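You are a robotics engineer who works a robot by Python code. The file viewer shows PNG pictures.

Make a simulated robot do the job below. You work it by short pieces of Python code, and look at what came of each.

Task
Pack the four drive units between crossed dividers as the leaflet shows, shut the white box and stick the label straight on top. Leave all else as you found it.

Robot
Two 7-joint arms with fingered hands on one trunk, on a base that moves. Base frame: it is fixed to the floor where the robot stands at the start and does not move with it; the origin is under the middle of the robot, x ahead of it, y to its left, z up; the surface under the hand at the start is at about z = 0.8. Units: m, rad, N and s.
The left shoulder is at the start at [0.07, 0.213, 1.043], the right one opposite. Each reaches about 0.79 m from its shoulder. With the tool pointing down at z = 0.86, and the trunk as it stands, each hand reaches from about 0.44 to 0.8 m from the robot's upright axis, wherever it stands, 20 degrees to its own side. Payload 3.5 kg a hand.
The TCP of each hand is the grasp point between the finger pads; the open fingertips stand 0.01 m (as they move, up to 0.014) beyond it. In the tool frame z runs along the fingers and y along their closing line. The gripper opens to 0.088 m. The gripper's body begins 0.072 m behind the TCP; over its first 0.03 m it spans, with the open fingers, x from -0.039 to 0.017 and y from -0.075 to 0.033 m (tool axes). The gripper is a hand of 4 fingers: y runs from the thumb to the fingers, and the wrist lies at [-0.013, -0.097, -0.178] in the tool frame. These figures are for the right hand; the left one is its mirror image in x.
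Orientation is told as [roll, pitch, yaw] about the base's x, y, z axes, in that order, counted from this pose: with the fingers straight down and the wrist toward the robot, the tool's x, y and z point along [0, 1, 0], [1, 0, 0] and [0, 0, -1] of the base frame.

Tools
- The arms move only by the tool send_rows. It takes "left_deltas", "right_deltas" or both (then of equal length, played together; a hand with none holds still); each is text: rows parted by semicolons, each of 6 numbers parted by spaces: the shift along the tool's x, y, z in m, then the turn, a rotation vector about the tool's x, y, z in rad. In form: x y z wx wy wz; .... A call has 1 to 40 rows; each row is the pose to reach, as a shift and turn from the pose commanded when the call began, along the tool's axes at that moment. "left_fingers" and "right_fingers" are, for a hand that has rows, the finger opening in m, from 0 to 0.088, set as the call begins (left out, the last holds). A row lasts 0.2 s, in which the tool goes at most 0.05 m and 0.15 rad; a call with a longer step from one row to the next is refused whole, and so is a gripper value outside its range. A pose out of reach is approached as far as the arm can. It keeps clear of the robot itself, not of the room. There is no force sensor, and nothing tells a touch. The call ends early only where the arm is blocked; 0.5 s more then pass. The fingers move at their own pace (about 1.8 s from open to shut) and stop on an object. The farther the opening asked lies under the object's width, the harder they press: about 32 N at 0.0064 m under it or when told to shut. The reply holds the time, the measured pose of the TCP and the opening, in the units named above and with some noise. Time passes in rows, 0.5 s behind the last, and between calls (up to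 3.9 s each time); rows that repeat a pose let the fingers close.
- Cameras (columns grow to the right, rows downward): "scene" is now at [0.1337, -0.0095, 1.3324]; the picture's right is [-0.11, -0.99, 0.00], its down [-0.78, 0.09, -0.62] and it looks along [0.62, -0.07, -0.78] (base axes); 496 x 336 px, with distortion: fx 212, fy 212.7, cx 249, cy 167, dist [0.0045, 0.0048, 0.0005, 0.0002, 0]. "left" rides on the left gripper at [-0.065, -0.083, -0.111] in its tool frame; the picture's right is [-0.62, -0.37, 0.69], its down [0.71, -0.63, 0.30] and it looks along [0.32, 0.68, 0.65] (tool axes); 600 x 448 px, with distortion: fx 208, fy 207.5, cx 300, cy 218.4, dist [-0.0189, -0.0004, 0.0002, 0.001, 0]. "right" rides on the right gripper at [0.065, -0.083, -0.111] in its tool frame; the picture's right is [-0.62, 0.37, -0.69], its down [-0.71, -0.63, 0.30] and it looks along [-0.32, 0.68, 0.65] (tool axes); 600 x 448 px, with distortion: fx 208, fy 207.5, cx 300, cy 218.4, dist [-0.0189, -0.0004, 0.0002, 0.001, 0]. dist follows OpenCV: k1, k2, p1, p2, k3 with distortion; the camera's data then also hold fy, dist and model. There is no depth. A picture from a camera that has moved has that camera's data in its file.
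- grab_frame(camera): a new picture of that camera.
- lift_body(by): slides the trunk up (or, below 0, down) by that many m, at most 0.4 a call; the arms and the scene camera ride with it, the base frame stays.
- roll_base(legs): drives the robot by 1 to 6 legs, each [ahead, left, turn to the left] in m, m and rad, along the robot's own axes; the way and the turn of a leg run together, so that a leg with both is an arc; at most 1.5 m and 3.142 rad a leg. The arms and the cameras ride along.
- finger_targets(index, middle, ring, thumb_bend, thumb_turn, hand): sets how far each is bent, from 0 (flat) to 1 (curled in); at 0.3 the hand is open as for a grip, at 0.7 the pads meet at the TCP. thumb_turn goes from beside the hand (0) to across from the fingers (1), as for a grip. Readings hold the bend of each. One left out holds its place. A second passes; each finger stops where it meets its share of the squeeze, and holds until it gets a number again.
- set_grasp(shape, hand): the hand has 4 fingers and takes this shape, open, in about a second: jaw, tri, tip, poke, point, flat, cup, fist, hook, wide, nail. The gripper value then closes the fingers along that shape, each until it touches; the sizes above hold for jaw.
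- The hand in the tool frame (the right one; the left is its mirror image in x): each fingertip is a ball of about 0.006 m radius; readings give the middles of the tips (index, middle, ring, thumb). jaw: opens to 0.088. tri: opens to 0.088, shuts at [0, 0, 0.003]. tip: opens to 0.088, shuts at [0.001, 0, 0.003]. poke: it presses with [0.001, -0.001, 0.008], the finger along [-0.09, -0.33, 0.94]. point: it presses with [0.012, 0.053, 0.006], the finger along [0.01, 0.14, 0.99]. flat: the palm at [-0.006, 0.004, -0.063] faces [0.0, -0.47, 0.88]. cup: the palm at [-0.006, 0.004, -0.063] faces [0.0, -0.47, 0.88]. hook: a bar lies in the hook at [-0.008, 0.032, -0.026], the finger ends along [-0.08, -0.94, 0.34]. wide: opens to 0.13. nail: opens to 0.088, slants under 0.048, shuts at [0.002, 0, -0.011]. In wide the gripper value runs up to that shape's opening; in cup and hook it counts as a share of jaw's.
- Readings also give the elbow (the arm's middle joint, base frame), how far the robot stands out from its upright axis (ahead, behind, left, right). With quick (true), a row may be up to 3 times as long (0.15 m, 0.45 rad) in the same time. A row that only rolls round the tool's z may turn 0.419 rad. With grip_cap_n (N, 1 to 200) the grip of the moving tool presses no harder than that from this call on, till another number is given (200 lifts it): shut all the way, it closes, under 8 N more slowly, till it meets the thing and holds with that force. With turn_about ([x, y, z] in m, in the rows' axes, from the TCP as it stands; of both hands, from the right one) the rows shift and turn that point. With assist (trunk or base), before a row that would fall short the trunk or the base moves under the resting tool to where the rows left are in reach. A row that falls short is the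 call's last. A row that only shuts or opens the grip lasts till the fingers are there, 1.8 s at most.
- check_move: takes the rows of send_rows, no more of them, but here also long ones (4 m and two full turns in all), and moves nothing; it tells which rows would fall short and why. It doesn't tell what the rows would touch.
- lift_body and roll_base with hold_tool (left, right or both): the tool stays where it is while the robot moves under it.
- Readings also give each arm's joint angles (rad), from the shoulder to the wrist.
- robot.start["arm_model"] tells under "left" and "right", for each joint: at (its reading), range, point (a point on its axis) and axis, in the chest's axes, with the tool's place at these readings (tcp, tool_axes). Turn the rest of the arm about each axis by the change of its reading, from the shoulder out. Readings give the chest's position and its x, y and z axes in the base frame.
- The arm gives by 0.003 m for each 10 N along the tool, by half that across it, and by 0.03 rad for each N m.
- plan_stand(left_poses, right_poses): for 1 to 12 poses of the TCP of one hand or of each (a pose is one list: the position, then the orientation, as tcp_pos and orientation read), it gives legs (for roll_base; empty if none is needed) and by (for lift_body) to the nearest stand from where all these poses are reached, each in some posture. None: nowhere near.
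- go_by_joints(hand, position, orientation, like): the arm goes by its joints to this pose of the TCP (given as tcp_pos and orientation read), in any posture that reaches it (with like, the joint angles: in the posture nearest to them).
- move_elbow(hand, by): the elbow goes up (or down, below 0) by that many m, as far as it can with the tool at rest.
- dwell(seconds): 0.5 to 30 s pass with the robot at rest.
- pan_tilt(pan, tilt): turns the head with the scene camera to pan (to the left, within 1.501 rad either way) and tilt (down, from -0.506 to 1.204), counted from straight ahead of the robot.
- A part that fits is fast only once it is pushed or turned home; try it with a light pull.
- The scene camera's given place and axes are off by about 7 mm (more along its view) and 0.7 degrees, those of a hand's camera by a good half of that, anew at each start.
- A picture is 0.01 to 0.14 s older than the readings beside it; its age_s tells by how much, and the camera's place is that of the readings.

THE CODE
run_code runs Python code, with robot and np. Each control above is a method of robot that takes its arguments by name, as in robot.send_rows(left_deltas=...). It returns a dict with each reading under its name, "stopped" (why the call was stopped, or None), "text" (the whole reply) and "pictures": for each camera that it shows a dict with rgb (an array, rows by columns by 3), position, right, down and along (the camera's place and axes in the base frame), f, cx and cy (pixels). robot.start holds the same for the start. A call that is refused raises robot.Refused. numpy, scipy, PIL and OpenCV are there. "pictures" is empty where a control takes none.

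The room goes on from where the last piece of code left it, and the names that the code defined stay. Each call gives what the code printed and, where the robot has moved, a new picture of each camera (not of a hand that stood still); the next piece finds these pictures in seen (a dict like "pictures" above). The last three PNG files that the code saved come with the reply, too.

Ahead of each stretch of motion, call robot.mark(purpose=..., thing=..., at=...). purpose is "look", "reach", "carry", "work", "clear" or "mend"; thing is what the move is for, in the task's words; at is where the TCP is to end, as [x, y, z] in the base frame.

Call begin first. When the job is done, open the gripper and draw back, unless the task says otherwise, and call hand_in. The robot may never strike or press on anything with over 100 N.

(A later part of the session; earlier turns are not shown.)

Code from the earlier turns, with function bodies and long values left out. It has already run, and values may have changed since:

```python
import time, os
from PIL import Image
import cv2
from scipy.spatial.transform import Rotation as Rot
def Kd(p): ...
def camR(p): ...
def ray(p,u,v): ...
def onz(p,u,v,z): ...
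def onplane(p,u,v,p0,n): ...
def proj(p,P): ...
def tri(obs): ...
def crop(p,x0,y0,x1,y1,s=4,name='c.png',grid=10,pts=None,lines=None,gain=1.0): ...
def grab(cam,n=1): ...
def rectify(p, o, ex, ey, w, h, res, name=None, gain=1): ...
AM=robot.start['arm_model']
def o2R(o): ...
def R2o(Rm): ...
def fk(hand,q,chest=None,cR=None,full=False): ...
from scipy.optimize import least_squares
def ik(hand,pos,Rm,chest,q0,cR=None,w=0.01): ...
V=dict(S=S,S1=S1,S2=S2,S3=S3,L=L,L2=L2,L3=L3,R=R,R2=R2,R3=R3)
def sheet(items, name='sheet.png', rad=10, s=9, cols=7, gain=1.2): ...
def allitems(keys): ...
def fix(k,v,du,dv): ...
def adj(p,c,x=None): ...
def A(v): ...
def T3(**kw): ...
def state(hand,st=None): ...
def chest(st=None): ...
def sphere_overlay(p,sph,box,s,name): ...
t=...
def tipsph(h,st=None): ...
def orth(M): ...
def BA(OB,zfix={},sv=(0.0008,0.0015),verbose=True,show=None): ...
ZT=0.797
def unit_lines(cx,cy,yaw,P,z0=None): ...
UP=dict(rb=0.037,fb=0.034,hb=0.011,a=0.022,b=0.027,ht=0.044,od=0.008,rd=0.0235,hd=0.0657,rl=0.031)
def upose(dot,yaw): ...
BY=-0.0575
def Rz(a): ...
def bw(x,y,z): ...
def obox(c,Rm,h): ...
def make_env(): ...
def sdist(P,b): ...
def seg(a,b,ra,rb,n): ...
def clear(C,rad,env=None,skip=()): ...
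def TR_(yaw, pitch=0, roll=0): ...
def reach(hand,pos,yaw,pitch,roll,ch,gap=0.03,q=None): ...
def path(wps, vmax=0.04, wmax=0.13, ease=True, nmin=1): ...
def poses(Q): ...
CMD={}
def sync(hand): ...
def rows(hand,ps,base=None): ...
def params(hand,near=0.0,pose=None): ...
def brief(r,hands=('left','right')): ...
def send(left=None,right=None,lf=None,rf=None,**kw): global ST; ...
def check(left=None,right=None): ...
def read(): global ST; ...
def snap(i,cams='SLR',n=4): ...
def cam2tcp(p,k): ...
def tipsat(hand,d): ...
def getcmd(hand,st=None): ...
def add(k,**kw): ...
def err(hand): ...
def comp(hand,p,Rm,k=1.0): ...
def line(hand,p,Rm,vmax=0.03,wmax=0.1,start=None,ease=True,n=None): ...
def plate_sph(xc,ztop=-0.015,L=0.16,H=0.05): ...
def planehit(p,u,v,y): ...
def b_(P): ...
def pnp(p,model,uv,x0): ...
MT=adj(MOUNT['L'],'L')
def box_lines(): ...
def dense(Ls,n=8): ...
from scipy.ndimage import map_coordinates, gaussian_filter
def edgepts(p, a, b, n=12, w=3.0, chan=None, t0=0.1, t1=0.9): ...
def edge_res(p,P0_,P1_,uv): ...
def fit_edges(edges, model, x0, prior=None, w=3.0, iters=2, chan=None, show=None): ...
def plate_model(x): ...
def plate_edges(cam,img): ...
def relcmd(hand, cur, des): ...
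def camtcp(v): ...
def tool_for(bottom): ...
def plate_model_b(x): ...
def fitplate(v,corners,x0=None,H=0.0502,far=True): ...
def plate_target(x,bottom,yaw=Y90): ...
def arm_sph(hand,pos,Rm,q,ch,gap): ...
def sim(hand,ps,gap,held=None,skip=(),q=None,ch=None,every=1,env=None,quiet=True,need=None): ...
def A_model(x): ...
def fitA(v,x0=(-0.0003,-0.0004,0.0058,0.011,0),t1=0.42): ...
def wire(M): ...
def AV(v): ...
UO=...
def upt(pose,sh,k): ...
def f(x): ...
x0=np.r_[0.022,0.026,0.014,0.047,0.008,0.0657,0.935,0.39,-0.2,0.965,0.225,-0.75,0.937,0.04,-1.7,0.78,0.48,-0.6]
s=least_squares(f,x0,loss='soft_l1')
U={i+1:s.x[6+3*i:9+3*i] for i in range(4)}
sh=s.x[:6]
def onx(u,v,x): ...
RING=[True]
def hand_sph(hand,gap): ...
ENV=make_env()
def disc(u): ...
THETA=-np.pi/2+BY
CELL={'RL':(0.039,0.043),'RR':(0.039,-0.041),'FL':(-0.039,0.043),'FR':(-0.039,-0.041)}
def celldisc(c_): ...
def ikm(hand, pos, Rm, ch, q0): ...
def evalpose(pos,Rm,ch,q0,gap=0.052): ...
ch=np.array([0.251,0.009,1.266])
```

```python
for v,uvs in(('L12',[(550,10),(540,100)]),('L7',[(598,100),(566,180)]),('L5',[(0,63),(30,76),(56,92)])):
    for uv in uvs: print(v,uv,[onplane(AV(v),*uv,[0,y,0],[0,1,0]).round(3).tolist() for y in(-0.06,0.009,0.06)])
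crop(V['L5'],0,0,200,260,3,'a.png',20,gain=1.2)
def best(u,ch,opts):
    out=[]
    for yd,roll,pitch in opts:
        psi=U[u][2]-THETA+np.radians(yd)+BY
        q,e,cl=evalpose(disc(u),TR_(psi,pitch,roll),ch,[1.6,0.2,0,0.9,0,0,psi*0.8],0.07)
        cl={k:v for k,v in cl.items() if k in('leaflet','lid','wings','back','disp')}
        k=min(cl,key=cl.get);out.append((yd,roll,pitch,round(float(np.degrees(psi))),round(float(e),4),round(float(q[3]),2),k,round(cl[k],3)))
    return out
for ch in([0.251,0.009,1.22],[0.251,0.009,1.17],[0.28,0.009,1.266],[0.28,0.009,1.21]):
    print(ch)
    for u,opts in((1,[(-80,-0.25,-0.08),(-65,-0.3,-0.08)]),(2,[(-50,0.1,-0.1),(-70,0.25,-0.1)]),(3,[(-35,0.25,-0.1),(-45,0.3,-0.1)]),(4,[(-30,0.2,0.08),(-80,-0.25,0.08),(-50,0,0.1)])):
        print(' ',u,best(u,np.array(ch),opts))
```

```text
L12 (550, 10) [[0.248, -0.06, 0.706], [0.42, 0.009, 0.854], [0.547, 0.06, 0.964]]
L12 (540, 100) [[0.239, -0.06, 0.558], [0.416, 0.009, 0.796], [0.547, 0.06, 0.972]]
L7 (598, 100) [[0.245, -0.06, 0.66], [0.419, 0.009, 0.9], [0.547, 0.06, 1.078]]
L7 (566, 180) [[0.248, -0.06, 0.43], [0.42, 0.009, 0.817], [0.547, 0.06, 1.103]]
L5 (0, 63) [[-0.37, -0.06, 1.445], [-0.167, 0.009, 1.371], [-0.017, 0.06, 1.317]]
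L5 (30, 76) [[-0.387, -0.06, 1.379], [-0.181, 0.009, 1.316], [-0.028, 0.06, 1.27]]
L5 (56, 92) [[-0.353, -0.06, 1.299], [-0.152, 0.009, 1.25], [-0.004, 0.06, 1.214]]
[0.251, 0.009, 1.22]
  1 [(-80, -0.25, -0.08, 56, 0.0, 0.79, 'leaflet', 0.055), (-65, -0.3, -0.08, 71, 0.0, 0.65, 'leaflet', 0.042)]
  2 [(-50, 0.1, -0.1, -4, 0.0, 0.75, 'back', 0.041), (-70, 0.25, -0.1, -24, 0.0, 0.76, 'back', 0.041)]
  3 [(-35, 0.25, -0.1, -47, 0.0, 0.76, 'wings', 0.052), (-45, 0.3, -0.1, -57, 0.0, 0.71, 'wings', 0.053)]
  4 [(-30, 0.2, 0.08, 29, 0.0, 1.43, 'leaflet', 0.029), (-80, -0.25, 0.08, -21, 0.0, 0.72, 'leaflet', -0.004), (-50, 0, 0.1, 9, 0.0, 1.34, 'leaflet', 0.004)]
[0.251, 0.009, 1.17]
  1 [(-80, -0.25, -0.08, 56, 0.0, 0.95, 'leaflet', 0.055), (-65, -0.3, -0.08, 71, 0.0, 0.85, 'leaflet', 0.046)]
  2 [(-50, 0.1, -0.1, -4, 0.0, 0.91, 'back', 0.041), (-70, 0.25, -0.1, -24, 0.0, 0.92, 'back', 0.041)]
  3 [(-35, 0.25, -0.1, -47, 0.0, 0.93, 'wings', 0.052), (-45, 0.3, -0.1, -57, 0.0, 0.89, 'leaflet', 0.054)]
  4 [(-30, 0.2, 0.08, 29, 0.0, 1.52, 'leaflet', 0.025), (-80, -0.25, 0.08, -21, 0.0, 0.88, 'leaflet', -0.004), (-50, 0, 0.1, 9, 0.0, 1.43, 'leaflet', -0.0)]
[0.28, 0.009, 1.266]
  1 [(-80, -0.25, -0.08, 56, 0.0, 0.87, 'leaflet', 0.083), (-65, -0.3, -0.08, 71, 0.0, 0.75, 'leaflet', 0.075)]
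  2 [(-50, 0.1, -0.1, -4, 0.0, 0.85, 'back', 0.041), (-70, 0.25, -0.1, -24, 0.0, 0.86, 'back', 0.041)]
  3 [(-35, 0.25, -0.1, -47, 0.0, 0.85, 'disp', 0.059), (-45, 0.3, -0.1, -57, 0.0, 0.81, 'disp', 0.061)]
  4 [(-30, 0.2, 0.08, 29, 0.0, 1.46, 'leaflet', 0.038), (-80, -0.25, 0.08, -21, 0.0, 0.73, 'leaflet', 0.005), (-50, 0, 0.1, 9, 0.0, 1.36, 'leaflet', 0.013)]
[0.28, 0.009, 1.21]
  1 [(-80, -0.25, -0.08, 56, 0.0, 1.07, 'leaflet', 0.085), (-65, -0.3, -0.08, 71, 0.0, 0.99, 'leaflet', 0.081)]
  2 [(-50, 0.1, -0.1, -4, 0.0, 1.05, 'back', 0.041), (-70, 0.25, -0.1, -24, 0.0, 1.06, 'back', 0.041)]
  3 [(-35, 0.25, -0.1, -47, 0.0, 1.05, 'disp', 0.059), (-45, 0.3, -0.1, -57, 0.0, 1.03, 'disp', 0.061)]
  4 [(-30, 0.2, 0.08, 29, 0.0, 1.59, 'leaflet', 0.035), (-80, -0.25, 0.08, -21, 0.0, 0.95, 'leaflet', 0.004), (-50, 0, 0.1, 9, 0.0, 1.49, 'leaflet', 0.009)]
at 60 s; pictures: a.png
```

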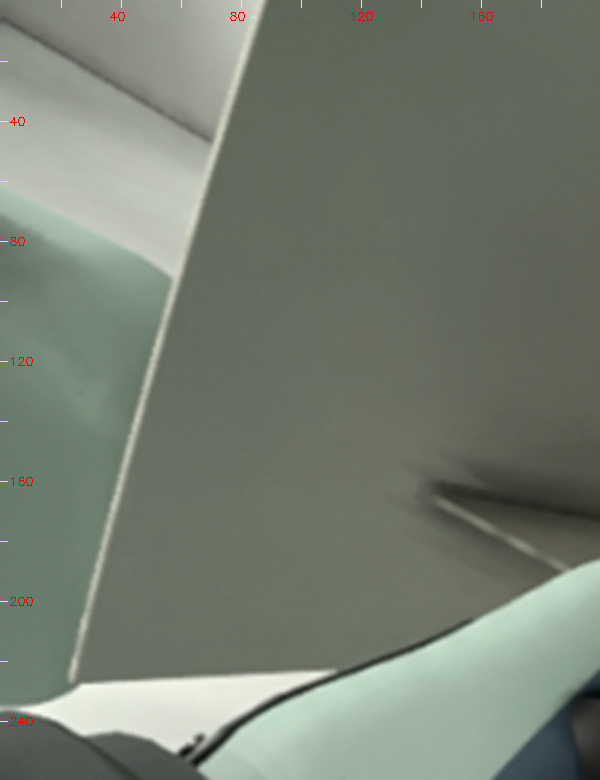

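```python
def score_place(c_,yd,roll,pitch,ch):
    q,e,cl=evalpose(celldisc(c_),TR_(np.radians(yd)+BY,pitch,roll),ch,[1.8,-0.25,0.4,2.0,0.1,0.5,np.radians(yd)*1.0])
    if e>3e-4 or abs(q[4])>1.3 or q[3]>2.42: return -1,q,cl
    return min(cl['leaflet']-0.022,cl['lid']-0.002,cl['wings']-0.002,min(cl[k] for k in('bleft','bright','bfront','bback'))+0.001),q,cl
def score_pick(u,yd,roll,pitch,ch):
    psi=U[u][2]-THETA+np.radians(yd)+BY
    q,e,cl=evalpose(disc(u),TR_(psi,pitch,roll),ch,[1.7,0.25,0,1.1,0,0,psi*0.8],0.07)
    if e>3e-4 or q[3]<0.5: return -1,q,cl
    return min(cl[k] for k in('leaflet','lid','wings','back','disp'))-0.022,q,cl
t0=time.time();RES={}
for cz,us in((1.266,[4]),(1.22,[1,2,3,4])):
    ch=np.array([0.251,0.009,cz])
    for yd in(-25,-35,-45,-60,-80,-100,-120):
        for roll in(-0.2,0,0.2):
            for pitch in(-0.08,0.08):
                pk={u:score_pick(u,yd,roll,pitch,ch)[0] for u in us}
                if max(pk.values())<0: continue
                for c_ in CELL:
                    pl=score_place(c_,yd,roll,pitch,ch)[0]
                    for u in us: RES.setdefault((cz,u,c_),[]).append((round(min(pk[u],pl),4),round(pk[u],3),round(pl,3),yd,roll,pitch))
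print(time.time()-t0)
for k,v in RES.items(): print(k,sorted(v,reverse=True)[:3])
```

```text
59.78900122642517
(1.266, 4, 'RL') [(-0.002, 0.004, -0.002, -35, 0.2, 0.08), (-0.0053, 0.013, -0.005, -25, 0.2, 0.08)]
(1.266, 4, 'RR') [(-0.002, 0.004, -0.002, -35, 0.2, 0.08), (-0.0053, 0.013, -0.005, -25, 0.2, 0.08)]
(1.266, 4, 'FL') [(0.0045, 0.004, 0.012, -35, 0.2, 0.08), (-1, 0.013, -1, -25, 0.2, 0.08)]
(1.266, 4, 'FR') [(-1, 0.013, -1, -25, 0.2, 0.08), (-1, 0.004, -1, -35, 0.2, 0.08)]
(1.22, 1, 'RL') [(-0.0231, 0.024, -0.023, -80, -0.2, 0.08), (-0.024, 0.033, -0.024, -100, 0, -0.08), (-0.0246, 0.017, -0.025, -120, -0.2, -0.08)]
(1.22, 2, 'RL') [(0.0116, 0.018, 0.012, -60, 0.2, -0.08), (0.0055, 0.018, 0.006, -45, 0.2, -0.08), (0.0018, 0.019, 0.002, -45, 0, -0.08)]
(1.22, 3, 'RL') [(0.0055, 0.015, 0.006, -45, 0.2, -0.08), (0.0015, 0.031, 0.001, -35, 0.2, -0.08), (-0.0015, 0.024, -0.002, -25, 0.2, -0.08)]
(1.22, 4, 'RL') [(-0.002, 0.003, -0.002, -35, 0.2, 0.08), (-0.0053, 0.012, -0.005, -25, 0.2, 0.08), (-0.0072, -0.007, -0.002, -25, 0.2, -0.08)]
(1.22, 1, 'RR') [(-0.0201, 0.031, -0.02, -80, -0.2, -0.08), (-0.024, 0.033, -0.024, -100, 0, -0.08), (-0.0278, 0.035, -0.028, -120, 0.2, -0.08)]
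(1.22, 2, 'RR') [(0.0031, 0.018, 0.003, -45, 0.2, -0.08), (0.0018, 0.019, 0.002, -45, 0, -0.08), (0.0015, 0.018, 0.001, -35, 0.2, -0.08)]
(1.22, 3, 'RR') [(0.0031, 0.015, 0.003, -45, 0.2, -0.08), (0.0015, 0.031, 0.001, -35, 0.2, -0.08), (-0.0038, 0.021, -0.004, -25, 0, -0.08)]
(1.22, 4, 'RR') [(-0.002, 0.003, -0.002, -35, 0.2, 0.08), (-0.0053, 0.012, -0.005, -25, 0.2, 0.08), (-0.0186, -0.019, 0.001, -35, 0.2, -0.08)]
(1.22, 1, 'FL') [(0.0088, 0.024, 0.009, -100, -0.2, 0.08), (-0.0004, 0.024, -0.0, -80, -0.2, 0.08), (-0.0104, 0.033, -0.01, -120, 0, -0.08)]
(1.22, 2, 'FL') [(0.0174, 0.018, 0.017, -60, 0.2, -0.08), (0.014, 0.019, 0.014, -45, 0, -0.08), (0.012, 0.018, 0.012, -45, 0.2, -0.08)]
(1.22, 3, 'FL') [(0.012, 0.015, 0.012, -45, 0.2, -0.08), (-1, 0.031, -1, -35, 0.2, -0.08), (-1, 0.024, -1, -25, 0.2, -0.08)]
(1.22, 4, 'FL') [(0.0026, 0.003, 0.012, -35, 0.2, 0.08), (-0.02, -0.02, -0.0, -80, -0.2, 0.08), (-0.027, -0.027, 0.011, -25, -0.2, 0.08)]
(1.22, 1, 'FR') [(-0.0006, 0.035, -0.001, -120, 0.2, -0.08), (-0.0021, 0.031, -0.002, -80, -0.2, -0.08), (-0.0023, 0.033, -0.002, -120, 0, -0.08)]
(1.22, 2, 'FR') [(0.0108, 0.019, 0.011, -25, -0.2, 0.08), (0.0099, 0.019, 0.01, -35, -0.2, -0.08), (0.0086, 0.019, 0.009, -35, 0, -0.08)]
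(1.22, 3, 'FR') [(-1, 0.031, -1, -35, 0.2, -0.08), (-1, 0.024, -1, -25, 0.2, -0.08), (-1, 0.021, -1, -25, 0, -0.08)]
(1.22, 4, 'FR') [(-0.02, -0.02, -0.005, -80, -0.2, 0.08), (-0.027, -0.027, 0.011, -25, -0.2, 0.08), (-0.0318, -0.032, 0.009, -35, 0, -0.08)]
at 60 s; pictures: none, as the robot has not moved
```

```python
def score_pick2(u,psi,roll,pitch,ch):
    q,e,cl=evalpose(disc(u),TR_(psi,pitch,roll),ch,[1.7,0.25,0,1.1,0,0,psi*0.8],0.07)
    if e>3e-4 or q[3]<0.5: return -1,q,cl
    return min(cl[k] for k in('leaflet','lid','wings','back','disp'))-0.022,q,cl
for u,c_,cz,yds,rolls,pits in((4,'RL',1.266,(-35,-42,-50),(0.2,0.3,0.4),(0.03,)),(1,'FL',1.22,(-85,-95,-105),(-0.2,-0.1,0),(0.03,-0.05)),(2,'FR',1.22,(-30,-38,-45),(-0.1,0,0.1),(-0.06,)),(3,'RR',1.22,(-38,-45),(0.15,0.25),(-0.06,))):
    ch=np.array([0.251,0.009,cz]);print(u,c_)
    for yd in yds:
        for roll in rolls:
            for pitch in pits:
                psi=U[u][2]-THETA+np.radians(yd)+BY
                a,qa,_=score_pick2(u,psi,roll,pitch,ch);b,qb,cl=score_place(c_,yd,roll,pitch,ch)
                print('  ',yd,roll,pitch,'psi %.2f pick %.3f q4 %.2f | place %.3f q5 %.2f'%(psi,a,qa[3],b,qb[4]),{k:round(v,3) for k,v in sorted(cl.items(),key=lambda kv:kv[1])[:5] if k[:3]!='div' and k!='wings'})
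```

```text
4 RL
   -35 0.2 0.03 psi 0.41 pick -0.002 q4 1.37 | place -0.001 q5 0.62 {'lid': 0.001, 'bback': 0.004}
   -35 0.3 0.03 psi 0.41 pick 0.003 q4 1.36 | place 0.001 q5 0.87 {'lid': 0.003, 'bback': 0.005}
   -35 0.4 0.03 psi 0.41 pick 0.008 q4 1.34 | place 0.002 q5 1.14 {'lid': 0.004, 'bback': 0.005}
   -42 0.2 0.03 psi 0.29 pick -0.008 q4 1.37 | place 0.002 q5 0.45 {'lid': 0.004, 'bback': 0.006}
   -42 0.3 0.03 psi 0.29 pick -0.004 q4 1.38 | place 0.004 q5 0.67 {'lid': 0.006, 'bback': 0.007}
   -42 0.4 0.03 psi 0.29 pick -0.000 q4 1.38 | place 0.005 q5 0.95 {'lid': 0.007, 'bback': 0.007}
   -50 0.2 0.03 psi 0.15 pick -0.014 q4 1.37 | place 0.006 q5 0.23 {'lid': 0.008, 'bback': 0.009}
   -50 0.3 0.03 psi 0.15 pick -0.011 q4 1.40 | place 0.008 q5 0.45 {'lid': 0.01, 'bback': 0.01}
   -50 0.4 0.03 psi 0.15 pick -0.009 q4 1.41 | place 0.009 q5 0.70 {'lid': 0.011, 'bback': 0.011}
1 FL
   -85 -0.2 0.03 psi 0.89 pick 0.032 q4 0.66 | place -0.010 q5 -0.15 {'leaflet': 0.012, 'bleft': 0.013, 'bfront': 0.037}
   -85 -0.2 -0.05 psi 0.89 pick 0.034 q4 0.76 | place -0.029 q5 -0.23 {'leaflet': -0.007, 'bleft': 0.011, 'bfront': 0.037}
   -85 -0.1 0.03 psi 0.89 pick 0.018 q4 0.50 | place -0.004 q5 -0.15 {'bleft': 0.013, 'leaflet': 0.018, 'bfront': 0.037}
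   -85 -0.1 -0.05 psi 0.89 pick 0.026 q4 0.63 | place -0.028 q5 -0.23 {'leaflet': -0.006, 'bleft': 0.011, 'bfront': 0.037}
   -85 0 0.03 psi 0.89 pick -1.000 q4 0.20 | place 0.002 q5 -0.15 {'bleft': 0.013, 'leaflet': 0.024, 'bfront': 0.037}
   -85 0 -0.05 psi 0.89 pick -1.000 q4 0.43 | place -0.022 q5 -0.25 {'leaflet': 0.0, 'bleft': 0.011, 'bfront': 0.036}
   -95 -0.2 0.03 psi 0.72 pick 0.033 q4 0.69 | place -0.005 q5 -0.12 {'bleft': 0.013, 'leaflet': 0.017}
   -95 -0.2 -0.05 psi 0.72 pick 0.035 q4 0.80 | place -0.021 q5 -0.19 {'leaflet': 0.001, 'bleft': 0.011}
   -95 -0.1 0.03 psi 0.72 pick 0.027 q4 0.59 | place -0.001 q5 -0.13 {'bleft': 0.013, 'leaflet': 0.021, 'bfront': 0.032}
   -95 -0.1 -0.05 psi 0.72 pick 0.034 q4 0.72 | place -0.019 q5 -0.20 {'leaflet': 0.003, 'bleft': 0.011, 'bfront': 0.032}
   -95 0 0.03 psi 0.72 pick -1.000 q4 0.44 | place 0.002 q5 -0.14 {'bleft': 0.013, 'leaflet': 0.024, 'bfront': 0.032}
   -95 0 -0.05 psi 0.72 pick 0.025 q4 0.61 | place -0.023 q5 -0.22 {'leaflet': -0.001, 'bleft': 0.011, 'bfront': 0.032}
   -105 -0.2 0.03 psi 0.54 pick 0.028 q4 0.66 | place 0.003 q5 -0.07 {'bleft': 0.015, 'lid': 0.023}
   -105 -0.2 -0.05 psi 0.54 pick 0.032 q4 0.79 | place -0.012 q5 -0.13 {'leaflet': 0.01, 'bleft': 0.013}
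   -105 -0.1 0.03 psi 0.54 pick 0.028 q4 0.61 | place 0.003 q5 -0.09 {'bleft': 0.014, 'leaflet': 0.025, 'bfront': 0.026}
   -105 -0.1 -0.05 psi 0.54 pick 0.035 q4 0.76 | place -0.013 q5 -0.16 {'leaflet': 0.009, 'bleft': 0.012, 'bfront': 0.026}
   -105 0 0.03 psi 0.54 pick 0.023 q4 0.54 | place 0.003 q5 -0.12 {'bleft': 0.014, 'bfront': 0.025, 'leaflet': 0.025}
   -105 0 -0.05 psi 0.54 pick 0.034 q4 0.70 | place -0.014 q5 -0.19 {'leaflet': 0.008, 'bleft': 0.012, 'bfront': 0.025}
2 FR
   -30 -0.1 -0.06 psi 0.28 pick 0.020 q4 0.72 | place 0.009 q5 0.92 {'bfront': 0.008, 'bright': 0.011, 'table': 0.056}
   -30 0 -0.06 psi 0.28 pick 0.019 q4 0.65 | place 0.009 q5 1.27 {'bfront': 0.008, 'bright': 0.01, 'table': 0.056}
   -30 0.1 -0.06 psi 0.28 pick 0.018 q4 0.54 | place -1.000 q5 1.47 {'bfront': 0.007, 'bright': 0.009, 'table': 0.056}
   -38 -0.1 -0.06 psi 0.14 pick 0.019 q4 0.71 | place 0.008 q5 0.57 {'bright': 0.007, 'bfront': 0.011, 'table': 0.056}
   -38 0 -0.06 psi 0.14 pick 0.018 q4 0.69 | place 0.007 q5 0.90 {'bright': 0.006, 'bfront': 0.01, 'table': 0.056}
   -38 0.1 -0.06 psi 0.14 pick 0.018 q4 0.64 | place 0.006 q5 1.27 {'bright': 0.005, 'bfront': 0.01, 'table': 0.056}
   -45 -0.1 -0.06 psi 0.02 pick 0.018 q4 0.67 | place 0.004 q5 0.31 {'bright': 0.003, 'bfront': 0.014, 'table': 0.056}
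   -45 0 -0.06 psi 0.02 pick 0.018 q4 0.68 | place 0.004 q5 0.59 {'bright': 0.003, 'bfront': 0.013, 'table': 0.056}
   -45 0.1 -0.06 psi 0.02 pick 0.018 q4 0.68 | place 0.003 q5 0.94 {'bright': 0.002, 'bfront': 0.012, 'table': 0.056}
3 RR
   -38 0.15 -0.06 psi -0.87 pick 0.020 q4 0.54 | place 0.001 q5 0.76 {'lid': 0.003, 'bright': 0.005, 'bback': 0.006}
   -38 0.25 -0.06 psi -0.87 pick 0.031 q4 0.69 | place 0.003 q5 1.03 {'bright': 0.005, 'lid': 0.005, 'bback': 0.006}
   -45 0.15 -0.06 psi -0.99 pick -1.000 q4 0.35 | place 0.003 q5 0.55 {'bright': 0.002, 'lid': 0.006, 'bback': 0.008}
   -45 0.25 -0.06 psi -0.99 pick 0.025 q4 0.60 | place 0.003 q5 0.80 {'bright': 0.002, 'lid': 0.008, 'bback': 0.009}
at 60 s; pictures: none, as the robot has not moved
```

```python
RING[0]=True
G4=(0.52,0.02,0.25)
s0=params('left',[-0.19,0,0]);up=s0.copy();up[2]+=0.04;up[1]+=0.002
d4=disc(4);zt_=TR_(*G4)[:,2]
hov=d4+[0,0,0.055]
Q=np.vstack([[s0+[0,0,0.002,0,0,0]],path([s0+[0,0,0.002,0,0,0],up],vmax=0.02,ease=False),path([up,[0.578,-0.015,0.99,-0.2,0.12,0],[0.595,0.06,1.10,-0.2,0.24,0],[0.69,0.23,1.135,0.0,0.22,0.05],[0.79,0.42,1.08,0.35,0.08,0.18],[0.79,0.47,0.99,0.5,0.03,0.24],[*hov,*G4]],vmax=0.048,wmax=0.14)]);ps=poses(Q);print(len(ps))
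sim('left',ps+[(d4,ps[-1][1])],0.03,skip=('table','divA','divB'),need={'leaflet':0.022,'*':0.01})
t=robot.check_move(left_deltas=rows('left',ps+[(d4,ps[-1][1])]))['text'];print(t)
if t.startswith('every'):
    robot.mark(purpose="reach",thing="drive unit 1 of 4",at=list(map(float,d4)))
    send(left=ps,lf=0.016)
    ST=robot.set_grasp(shape='tri',hand='left');brief(ST,['left']);print(ST['left_fingertips'],ST['left_bend'])
    snap(24,'SL');crop(AV('L24'),170,130,470,400,4,'l.png',10,gain=1.3,lines=unit_lines(*U[4],UP));crop(AV('S24'),200,130,340,280,7,'s.png',10)
```

```text
23
worst {'leaflet': (0.012, 50, 23), 'lid': (0.019, 10, 8), 'wings': (0.027, 17, 6), 'bback': (0.036, 17, 0), 'bfront': (0.043, 25, 0), 'bleft': (0.045, 19, 0)} ikerr 0.0000 q [ 1.51  0.88  0.95  1.28  0.73  0.5  -0.71]
Traceback (most recent call last):
  File "code71", line 8, in <module>
    sim('left',ps+[(d4,ps[-1][1])],0.03,skip=('table','divA','divB'),need={'leaflet':0.022,'*':0.01})
    ~~~^^^^^^^^^^^^^^^^^^^^^^^^^^^^^^^^^^^^^^^^^^^^^^^^^^^^^^^^^^^^^^^^^^^^^^^^^^^^^^^^^^^^^^^^^^^^^^
  File "code44", line 27, in sim
    if v[0]<need.get(k,need.get('*',0)): raise RuntimeError('too close to '+k)
                                         ^^^^^^^^^^^^^^^^^^^^^^^^^^^^^^^^^^^^^
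RuntimeError: too close to leaflet
at 60 s; pictures: none, as the robot has not moved
```

```python
def swivels(hand,pos,Rm,ch,q0,gap=0.06,j3s=np.arange(-0.6,1.21,0.2)):
    rg=np.array(AM[hand]['range'])
    for j3 in j3s:
        def f(q):
            t,T=fk(hand,q,ch);return np.r_[(t-pos)*5,Rot.from_matrix(T@Rm.T).as_rotvec(),(q[2]-j3)*0.3]
        s=least_squares(f,np.clip(q0,rg[:,0]+1e-3,rg[:,1]-1e-3),bounds=(rg[:,0],rg[:,1]));q=s.x
        C,rad=arm_sph(hand,pos,Rm,q,ch,gap);print(q.round(2),'%.4f'%np.abs(s.fun[:6]).max(),fk(hand,q,ch,full=True)[2][3].round(3),clear(C,rad,skip=('table',)))
print(len(hand_sph('left',0.03)[0]))
swivels('left',d4,TR_(*G4),chest()[0],[1.6,0.6,0.5,1.3,0.5,0.4,-0.3])
```

```text
47
[ 1.65  0.03 -0.6   1.35 -0.09  0.15  0.5 ] 0.0000 [0.614 0.247 1.265] {'leaflet': (0.027, 67), 'wings': (0.201, 54), 'lid': (0.21, 57)}
[ 1.71  0.15 -0.4   1.35  0.06  0.15  0.32] 0.0000 [0.61  0.277 1.282] {'leaflet': (0.027, 67), 'wings': (0.221, 52), 'back': (0.239, 3)}
[ 1.75  0.28 -0.2   1.35  0.2   0.17  0.14] 0.0000 [0.601 0.31  1.291] {'leaflet': (0.029, 67), 'wings': (0.235, 67), 'back': (0.239, 3)}
[ 1.77  0.42  0.    1.34  0.34  0.21 -0.04] 0.0000 [0.589 0.342 1.292] {'leaflet': (0.033, 67), 'wings': (0.233, 67), 'back': (0.239, 3)}
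[ 1.76  0.55  0.2   1.32  0.46  0.26 -0.21] 0.0000 [0.574 0.371 1.287] {'leaflet': (0.033, 50), 'wings': (0.232, 67), 'back': (0.239, 3)}
[ 1.72  0.66  0.4   1.31  0.55  0.32 -0.37] 0.0000 [0.56  0.395 1.276] {'leaflet': (0.028, 50), 'wings': (0.234, 67), 'back': (0.239, 3)}
[ 1.66  0.76  0.6   1.3   0.63  0.38 -0.5 ] 0.0000 [0.546 0.413 1.263] {'leaflet': (0.022, 50), 'wings': (0.237, 67), 'back': (0.239, 3)}
[ 1.58  0.83  0.8   1.28  0.69  0.45 -0.63] 0.0000 [0.533 0.427 1.249] {'leaflet': (0.016, 50), 'back': (0.239, 3), 'wings': (0.241, 67)}
[ 1.48  0.89  1.    1.27  0.74  0.51 -0.74] 0.0000 [0.521 0.437 1.234] {'leaflet': (0.01, 50), 'back': (0.239, 3), 'wings': (0.242, 46)}
[ 1.38  0.93  1.2   1.27  0.77  0.58 -0.85] 0.0000 [0.51  0.443 1.219] {'leaflet': (0.003, 51), 'back': (0.239, 3), 'wings': (0.242, 46)}
at 60 s; pictures: none, as the robot has not moved
```

```python
sim('left',ps,0.03,skip=('table','divA','divB'),need={'leaflet':0.025,'*':0.01})
t=robot.check_move(left_deltas=rows('left',ps))['text'];print(t)
if t.startswith('every'):
    robot.mark(purpose="reach",thing="drive unit 1 of 4",at=list(map(float,d4)))
    send(left=ps,lf=0.016)
    ST=robot.set_grasp(shape='tri',hand='left');brief(ST,['left']);print(ST['left_fingertips'],ST['left_bend'])
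    snap(24,'SL');crop(AV('L24'),170,130,470,400,4,'l.png',10,gain=1.3,lines=unit_lines(*U[4],UP));crop(AV('S24'),200,130,340,280,7,'s.png',10)
    sim('left',[(d4,ps[-1][1])],0.07)
```

```text
worst {'lid': (0.019, 10, 8), 'wings': (0.027, 17, 6), 'bback': (0.036, 17, 0), 'bfront': (0.043, 25, 0), 'bleft': (0.045, 19, 0), 'leaflet': (0.046, 50, 22)} ikerr 0.0000 q [ 1.65  0.95  0.97  1.39  0.88  0.51 -0.71]
every row is in reach
left fingertips at the last pose, as now bent (base frame): [[0.792, 0.476, 0.912], [0.784, 0.488, 0.915], [0.776, 0.498, 0.923], [0.78, 0.475, 0.914]]
t 66.2 stopped None chest [0.2529, 0.0117, 1.2692]
left [0.7867, 0.4746, 0.9159] [0.248, 0.024, 0.52] gap 0.0181 q [1.813, 0.841, 0.654, 1.431, 0.777, 0.408, -0.534] elbow [0.5295, 0.4346, 1.2952]
 err left [ 0.0023 -0.0021  0.0004] [-0.004  0.002  0.   ]
t 67.1 stopped None chest [0.2529, 0.0118, 1.2692]
left [0.7867, 0.4748, 0.9159] [0.248, 0.024, 0.52] gap 0.0821 q [1.813, 0.841, 0.654, 1.431, 0.778, 0.408, -0.534] elbow [0.5295, 0.4346, 1.2952]
[[-0.0067, 0.0472, 0.0029], [0.0076, 0.0484, 0.0046], [0.021, -0.0061, -0.0436], [-0.0007, -0.0492, 0.0022]] [0.31, 0.3, 0.92, 0.35, 0.98]
worst {'leaflet': (0.021, 50, 0), 'table': (0.053, 0, 0), 'back': (0.238, 3, 0), 'wings': (0.239, 67, 0), 'lid': (0.293, 67, 0), 'bback': (0.305, 46, 0)} ikerr 0.0000 q [ 1.63  0.78  0.65  1.3   0.65  0.41 -0.53]
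at 67 s; pictures: scene, left, l.png, s.png
```

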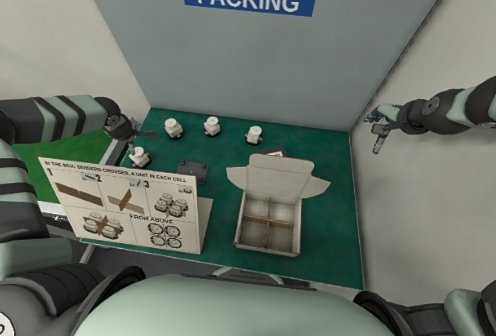

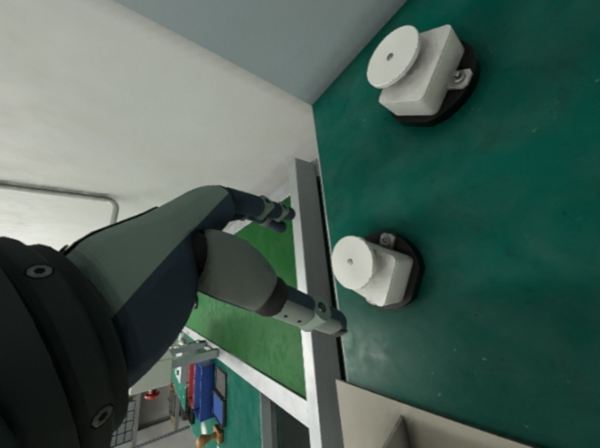

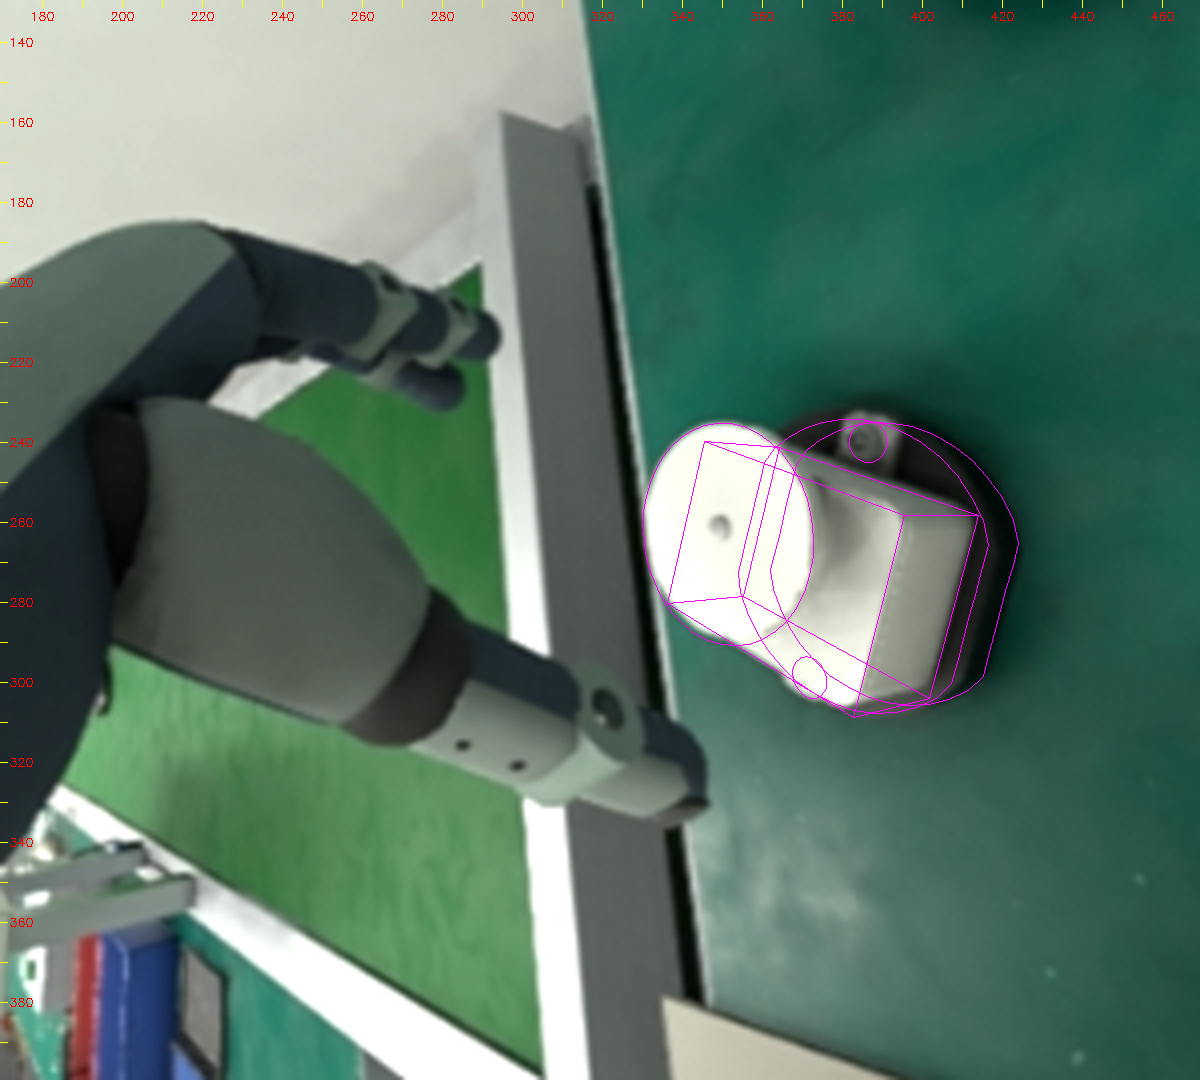

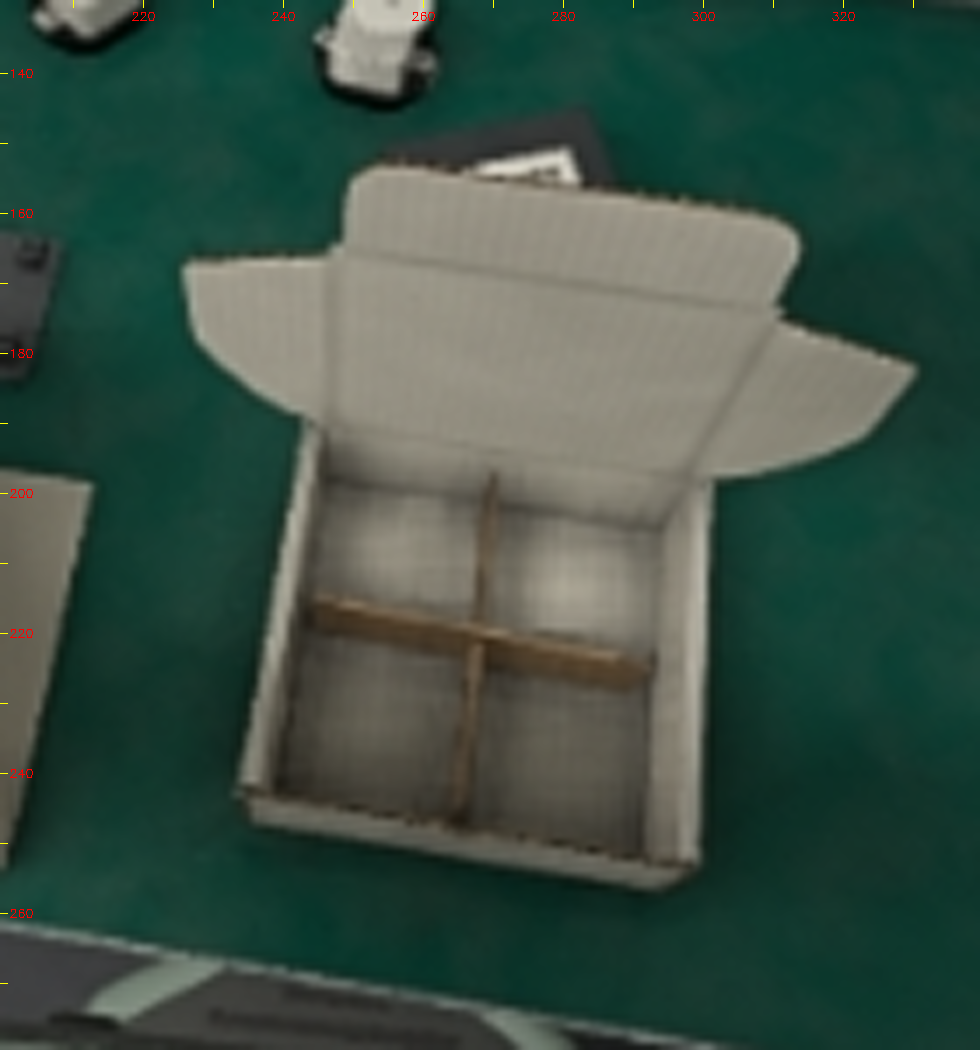

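```python
RING[0]=False
def dotpos(v,guess,z=0.8625,rad=4):
    p=AV(v);uv=proj(p,np.r_[guess[:2],z])[0];g=p['rgb'].astype(float).mean(2)
    g=gaussian_filter(g,0.8);u0,v0=np.round(uv).astype(int);w=g[v0-rad:v0+rad+1,u0-rad:u0+rad+1]
    d=np.clip(np.median(w)-w-4,0,None)**2;yy,xx=np.mgrid[-rad:rad+1,-rad:rad+1]
    uv2=np.array([u0+(d*xx).sum()/d.sum(),v0+(d*yy).sum()/d.sum()]);print('dot px',uv2,'expected',uv)
    return onz(p,*uv2,z),uv2
print(dotpos('L24',d4),d4)
print(tri([(AV('L24'),*dotpos('L24',d4)[1]),(AV('L16'),223.7,370.7),(AV('L17'),162.5,393.5)]))
ST=robot.move_elbow(hand='left',by=0.035);brief(ST,['left']);print(err('left'))
sim('left',[(d4,CMD['left'][1])],0.07)
snap(25,'L');print(dotpos('L25',d4))
```

```text
dot px [349.9027 260.4624] expected [349.3857 262.4567]
(array([0.7859, 0.4757, 0.8625]), array([349.9027, 260.4624])) [0.7844 0.4767 0.8605]
dot px [349.9027 260.4624] expected [349.3857 262.4567]
(array([0.7849, 0.4764, 0.8624]), [0.0012, 0.0002, 0.0012])
t 68.2 stopped None chest [0.2525, 0.012, 1.2648]
left [0.7868, 0.4743, 0.9164] [0.247, 0.02, 0.521] gap 0.0821 q [1.948, 0.642, 0.272, 1.47, 0.593, 0.276, -0.3] elbow [0.5539, 0.3931, 1.3298]
(array([ 0.0024, -0.0024,  0.0009]), array([-0.0026, -0.0015,  0.0011]))
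worst {'leaflet': (0.031, 50, 0), 'table': (0.053, 0, 0), 'wings': (0.233, 67, 0), 'back': (0.238, 3, 0), 'lid': (0.289, 67, 0), 'bback': (0.305, 46, 0)} ikerr 0.0000 q [ 1.75  0.6   0.3   1.33  0.51  0.29 -0.28]
dot px [349.5338 260.6082] expected [349.4479 262.7999]
(array([0.7862, 0.4762, 0.8625]), array([349.5338, 260.6082]))
at 68 s; pictures: scene
```

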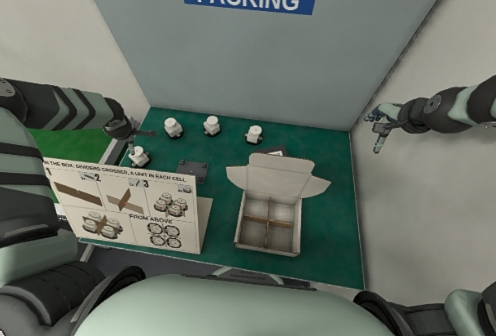

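```python
def disc_in_tool(v,guess,rd=0.0235):
    # fit the disc's top circle (level in the base frame) in a hand picture; returns centre in base
    p=AV(v);x=np.array(guess,float)
    for it_ in range(2):
        t=np.linspace(0,2*np.pi,48,endpoint=False);P=x+rd*np.c_[np.cos(t),np.sin(t),0*t];uv=proj(p,P);c_=uv.mean(0);E=[]
        away=(P-x)@((x-p['position'])*[1,1,0])>0.0
        for i in np.where(away)[0]:
            d=uv[(i+1)%48]-uv[i-1];d/=np.linalg.norm(d);e=edgepts(p,uv[i]-d,uv[i]+d,1,3,None,0.5,0.5)
            if len(e): E.append(e[0])
        E=np.array(E);dp,duv=dotpos(v,x,x[2])
        def f(x): return np.r_[[(np.linalg.norm(onz(p,*e,x[2])[:2]-x[:2])-rd)/0.0003 for e in E],(proj(p,x)[0]-duv)/0.3]
        x=least_squares(f,x,loss='cauchy',x_scale=0.001).x
    return x
D=dotpos('L25',d4)[0];print(disc_in_tool('L25',D))
Rg=TR_(*G4);des=(np.r_[D[:2],0.8580]-Rg@[0.0003,0,0.003],Rg)
t1=relcmd('left',camtcp('L25'),des);ps=line('left',*t1,vmax=0.022)
send(left=ps,lf=0.07)
snap(26,'L');tp,Rt=camtcp('L26');print('tips',[(tp+Rt@np.array(x)).round(4).tolist() for x in ST['left_fingertips']]);print(dotpos('L26',D))
crop(AV('L26'),220,170,420,370,5,'l.png',10,gain=1.1)
```

```text
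dot px [349.5338 260.6082] expected [349.4479 262.7999]
dot px [349.5316 260.5339] expected [349.5338 260.6082]
dot px [349.5316 260.5339] expected [349.0052 261.4101]
[0.7864 0.481  0.8577]
t 69.5 stopped None chest [0.2525, 0.0121, 1.2648]
left [0.7831, 0.4763, 0.8608] [0.247, 0.02, 0.521] gap 0.0779 q [1.77, 0.613, 0.288, 1.358, 0.51, 0.304, -0.278] elbow [0.566, 0.3862, 1.2866]
 err left [-0.0006  0.0001 -0.0008] [-0.004 -0.001  0.001]
tips [[0.8252, 0.4942, 0.8542], [0.8136, 0.5039, 0.8585], [0.7741, 0.4815, 0.911], [0.7461, 0.4577, 0.8574]]
dot px [301.2586 255.5126] expected [299.399  254.6599]
(array([0.7851, 0.4741, 0.8625]), array([301.2586, 255.5126]))
at 70 s; pictures: scene, left, l.png
```

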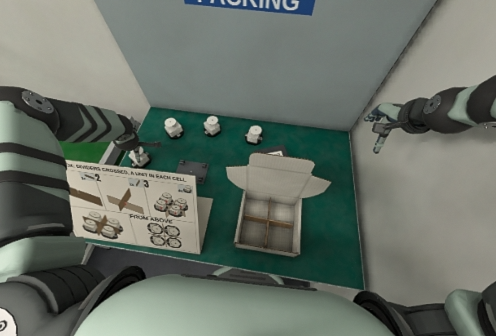

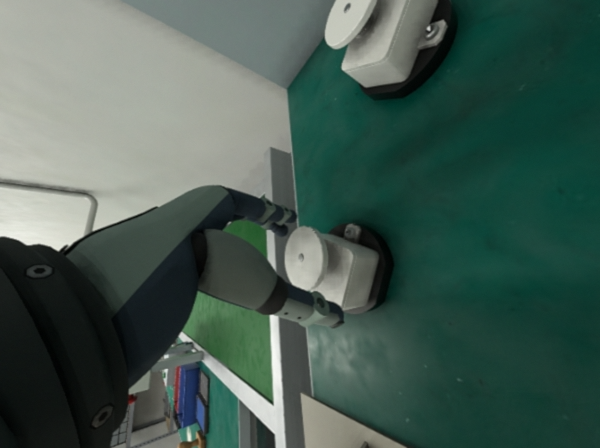

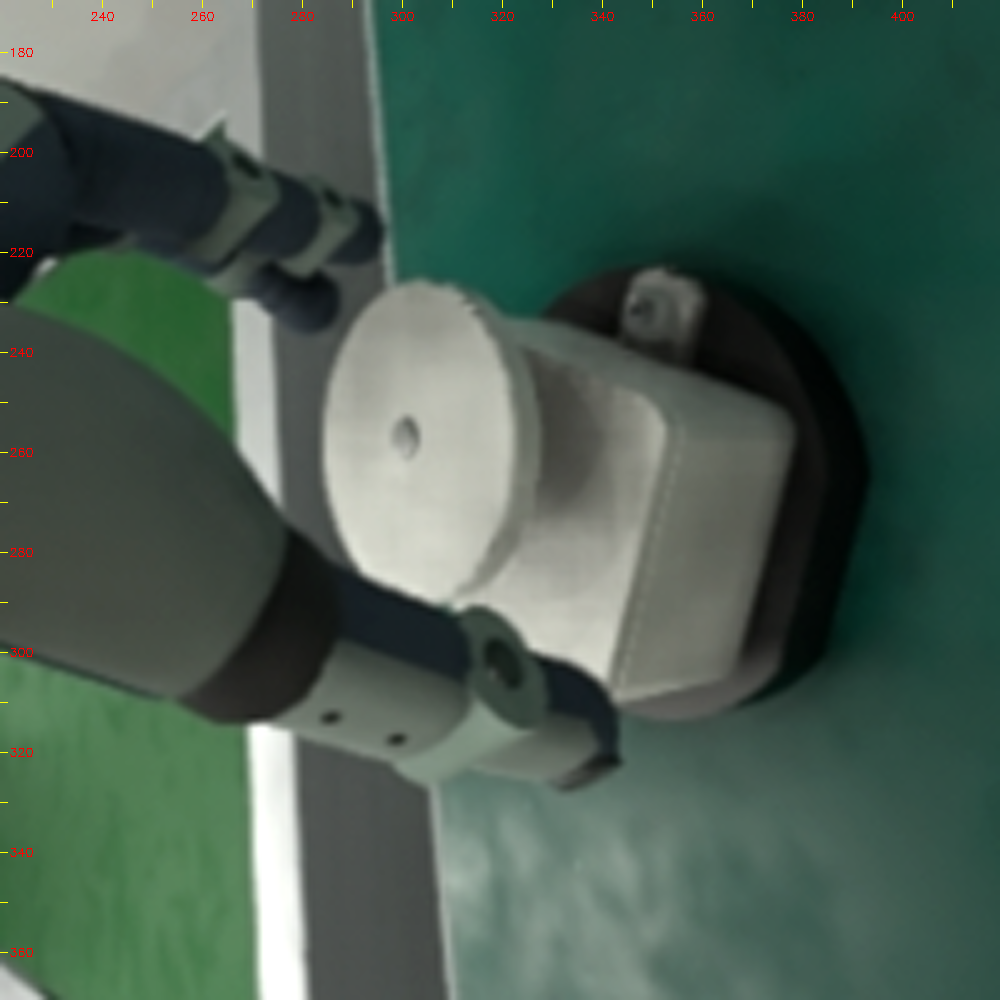

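```python
X,e=tri([(AV('L26'),300.3,257.3),(AV('L25'),349.3,261.2),(AV('L16'),223.7,370.7),(AV('L17'),162.5,393.5)]);print(X,e)
X2,e=tri([(AV('L26'),300.3,257.3),(AV('L25'),349.3,261.2)]);print(X2,e)
t=np.linspace(0,2*np.pi,60)
Xd=onz(AV('L26'),300.3,257.3,0.8625);print(Xd)
crop(AV('L26'),270,210,400,320,9,'l.png',10,lines=[Xd+np.c_[0.0235*np.cos(t),0.0235*np.sin(t),0*t+dz] for dz in(0,-0.005)]+unit_lines(*(Xd[:2]-(Rz(U[4][2])@[UP['od'],0,0])[:2]),U[4][2],UP)[2:8])
```

```text
[0.7848 0.4771 0.8619] [0.0007, 0.001, 0.0004, 0.001]
[0.7856 0.4794 0.8594] [0.0006, 0.0006]
[0.7841 0.4755 0.8625]
at 70 s; pictures: l.png
```

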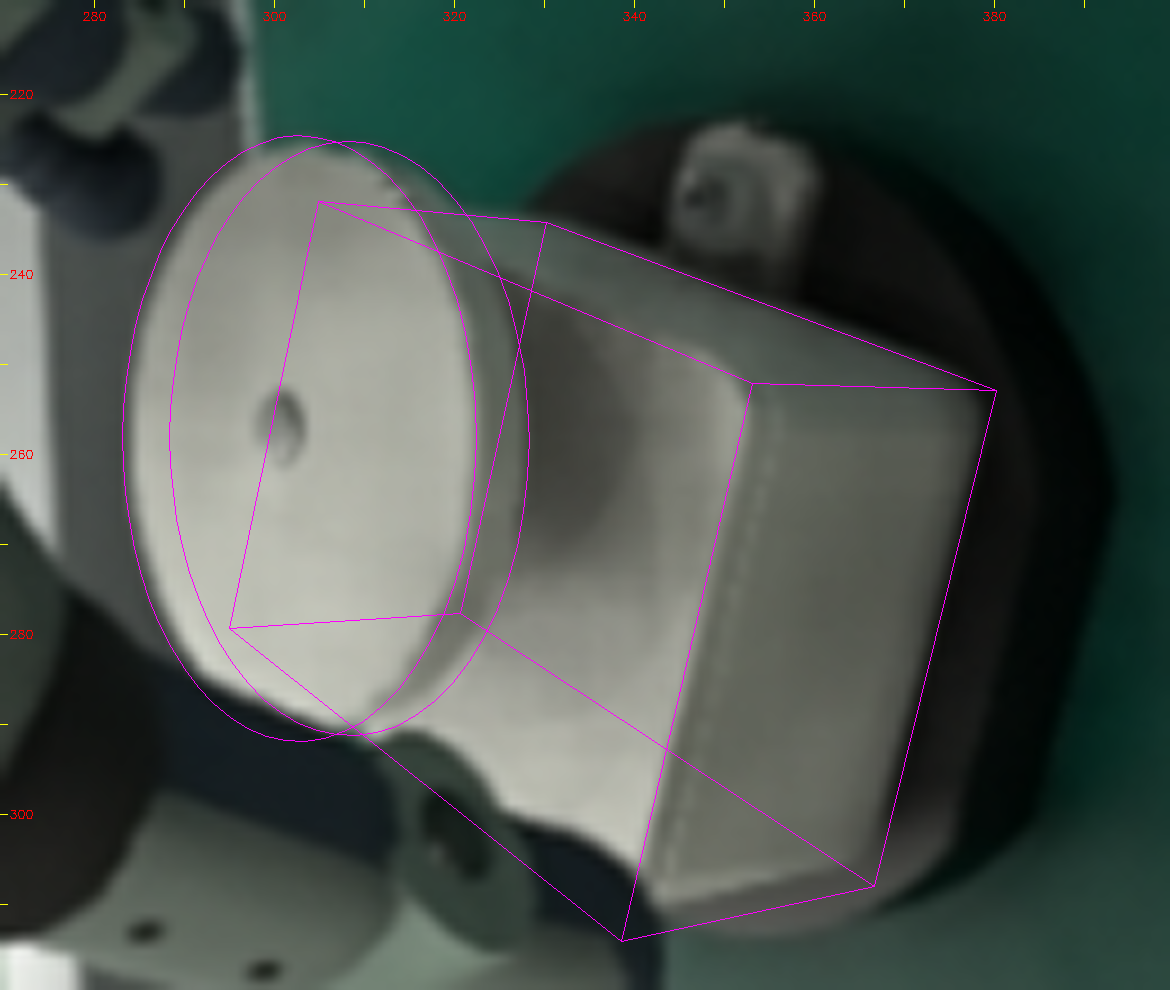

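```python
p_,R_=CMD['left']
send(left=[(p_+[0,0,0.0008],R_)],lf=0.0,grip_cap_n=16);print(ST['left_fingertips'])
snap(27,'L')
robot.mark(purpose="carry",thing="drive unit 1 of 4",at=list(map(float,celldisc('RL'))))
p_,R_=CMD['left']
send(left=[(p_+[0,0,dz],R_) for dz in(0.006,0.018,0.035)]);print(ST['left_fingertips'])
snap(28,'L')
a=np.hstack([cv2.resize(np.clip(V[v]['rgb'][180:350,240:410]*1.2,0,255).astype(np.uint8),None,fx=4,fy=4,interpolation=cv2.INTER_CUBIC) for v in('L27','L28')]);Image.fromarray(a).save('a.png')
```

```text
t 71.7 stopped None chest [0.2525, 0.0121, 1.2648]
left [0.7824, 0.4762, 0.8625] [0.249, 0.02, 0.521] gap 0.0459 q [1.772, 0.614, 0.288, 1.358, 0.51, 0.304, -0.279] elbow [0.5658, 0.3881, 1.2867]
 err left [-0.0013  0.      0.0001] [-0.002 -0.     0.001]
[[-0.0067, 0.0332, 0.0054], [0.0061, 0.0263, 0.0048], [0.0215, -0.0065, -0.0507], [-0.002, -0.0224, 0.0015]]
t 72.8 stopped None chest [0.2523, 0.0122, 1.2648]
left [0.7835, 0.4751, 0.8991] [0.248, 0.023, 0.52] gap 0.0416 q [1.899, 0.634, 0.265, 1.447, 0.562, 0.29, -0.288] elbow [0.5596, 0.3927, 1.3168]
 err left [-0.0002 -0.0011  0.0017] [-0.005  0.002 -0.   ]
[[-0.007, 0.0321, 0.0049], [0.0061, 0.0263, 0.0048], [0.0215, -0.005, -0.0556], [-0.0013, -0.0223, 0.002]]
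at 73 s; pictures: scene, left, a.png
```

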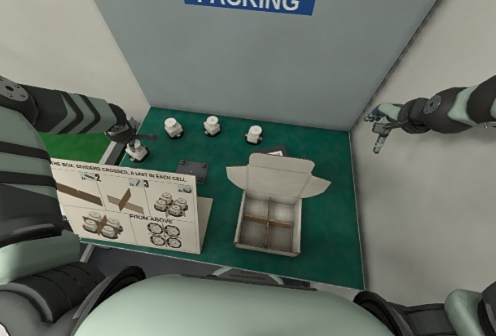

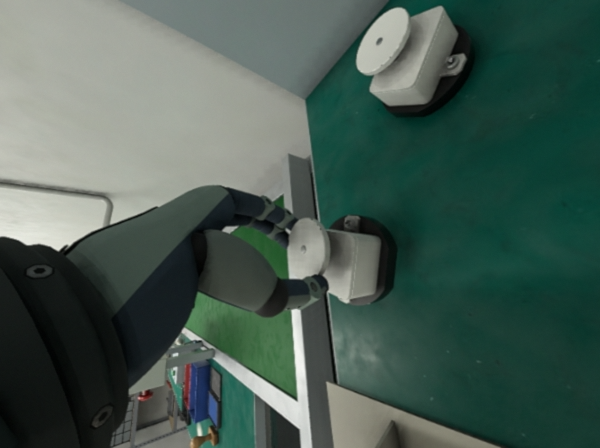

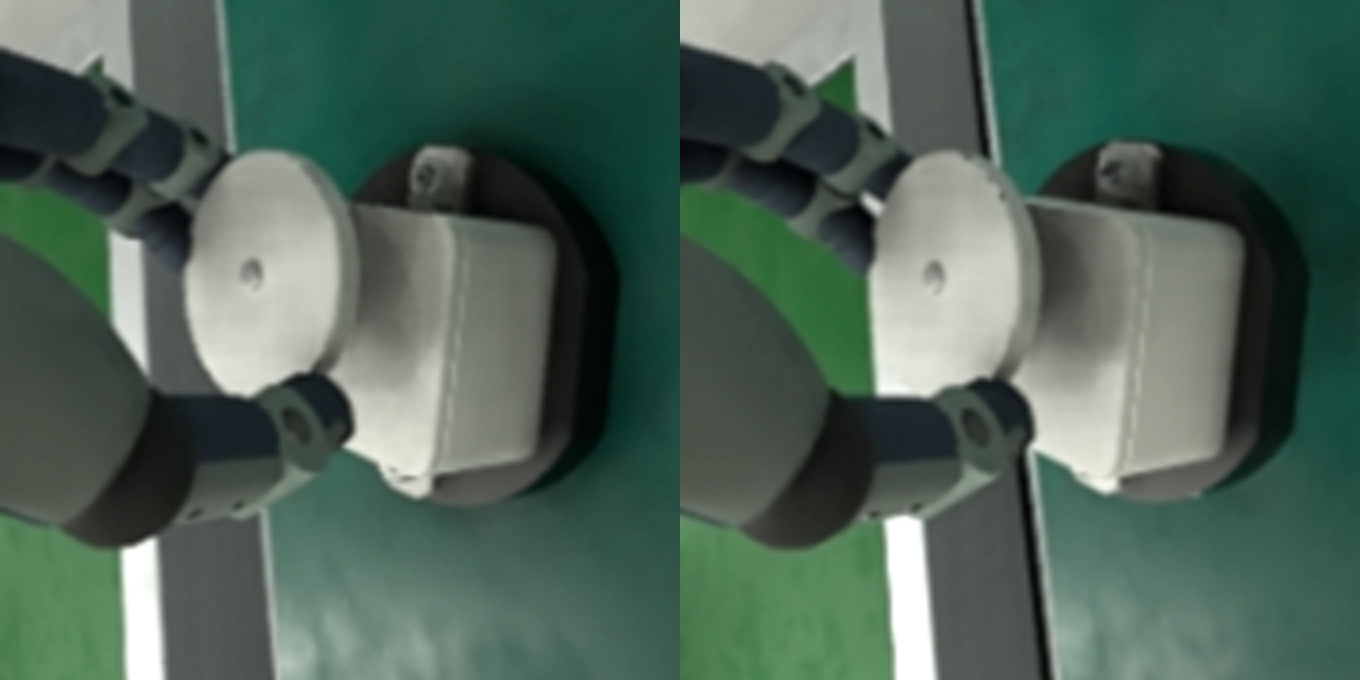

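```python
crop(V['L28'],270,200,410,320,9,'l.png',5,gain=1.3)
crop(V['L26'],270,200,410,320,9,'a.png',5,gain=1.3)
```

```text
at 73 s; pictures: l.png, a.png
```

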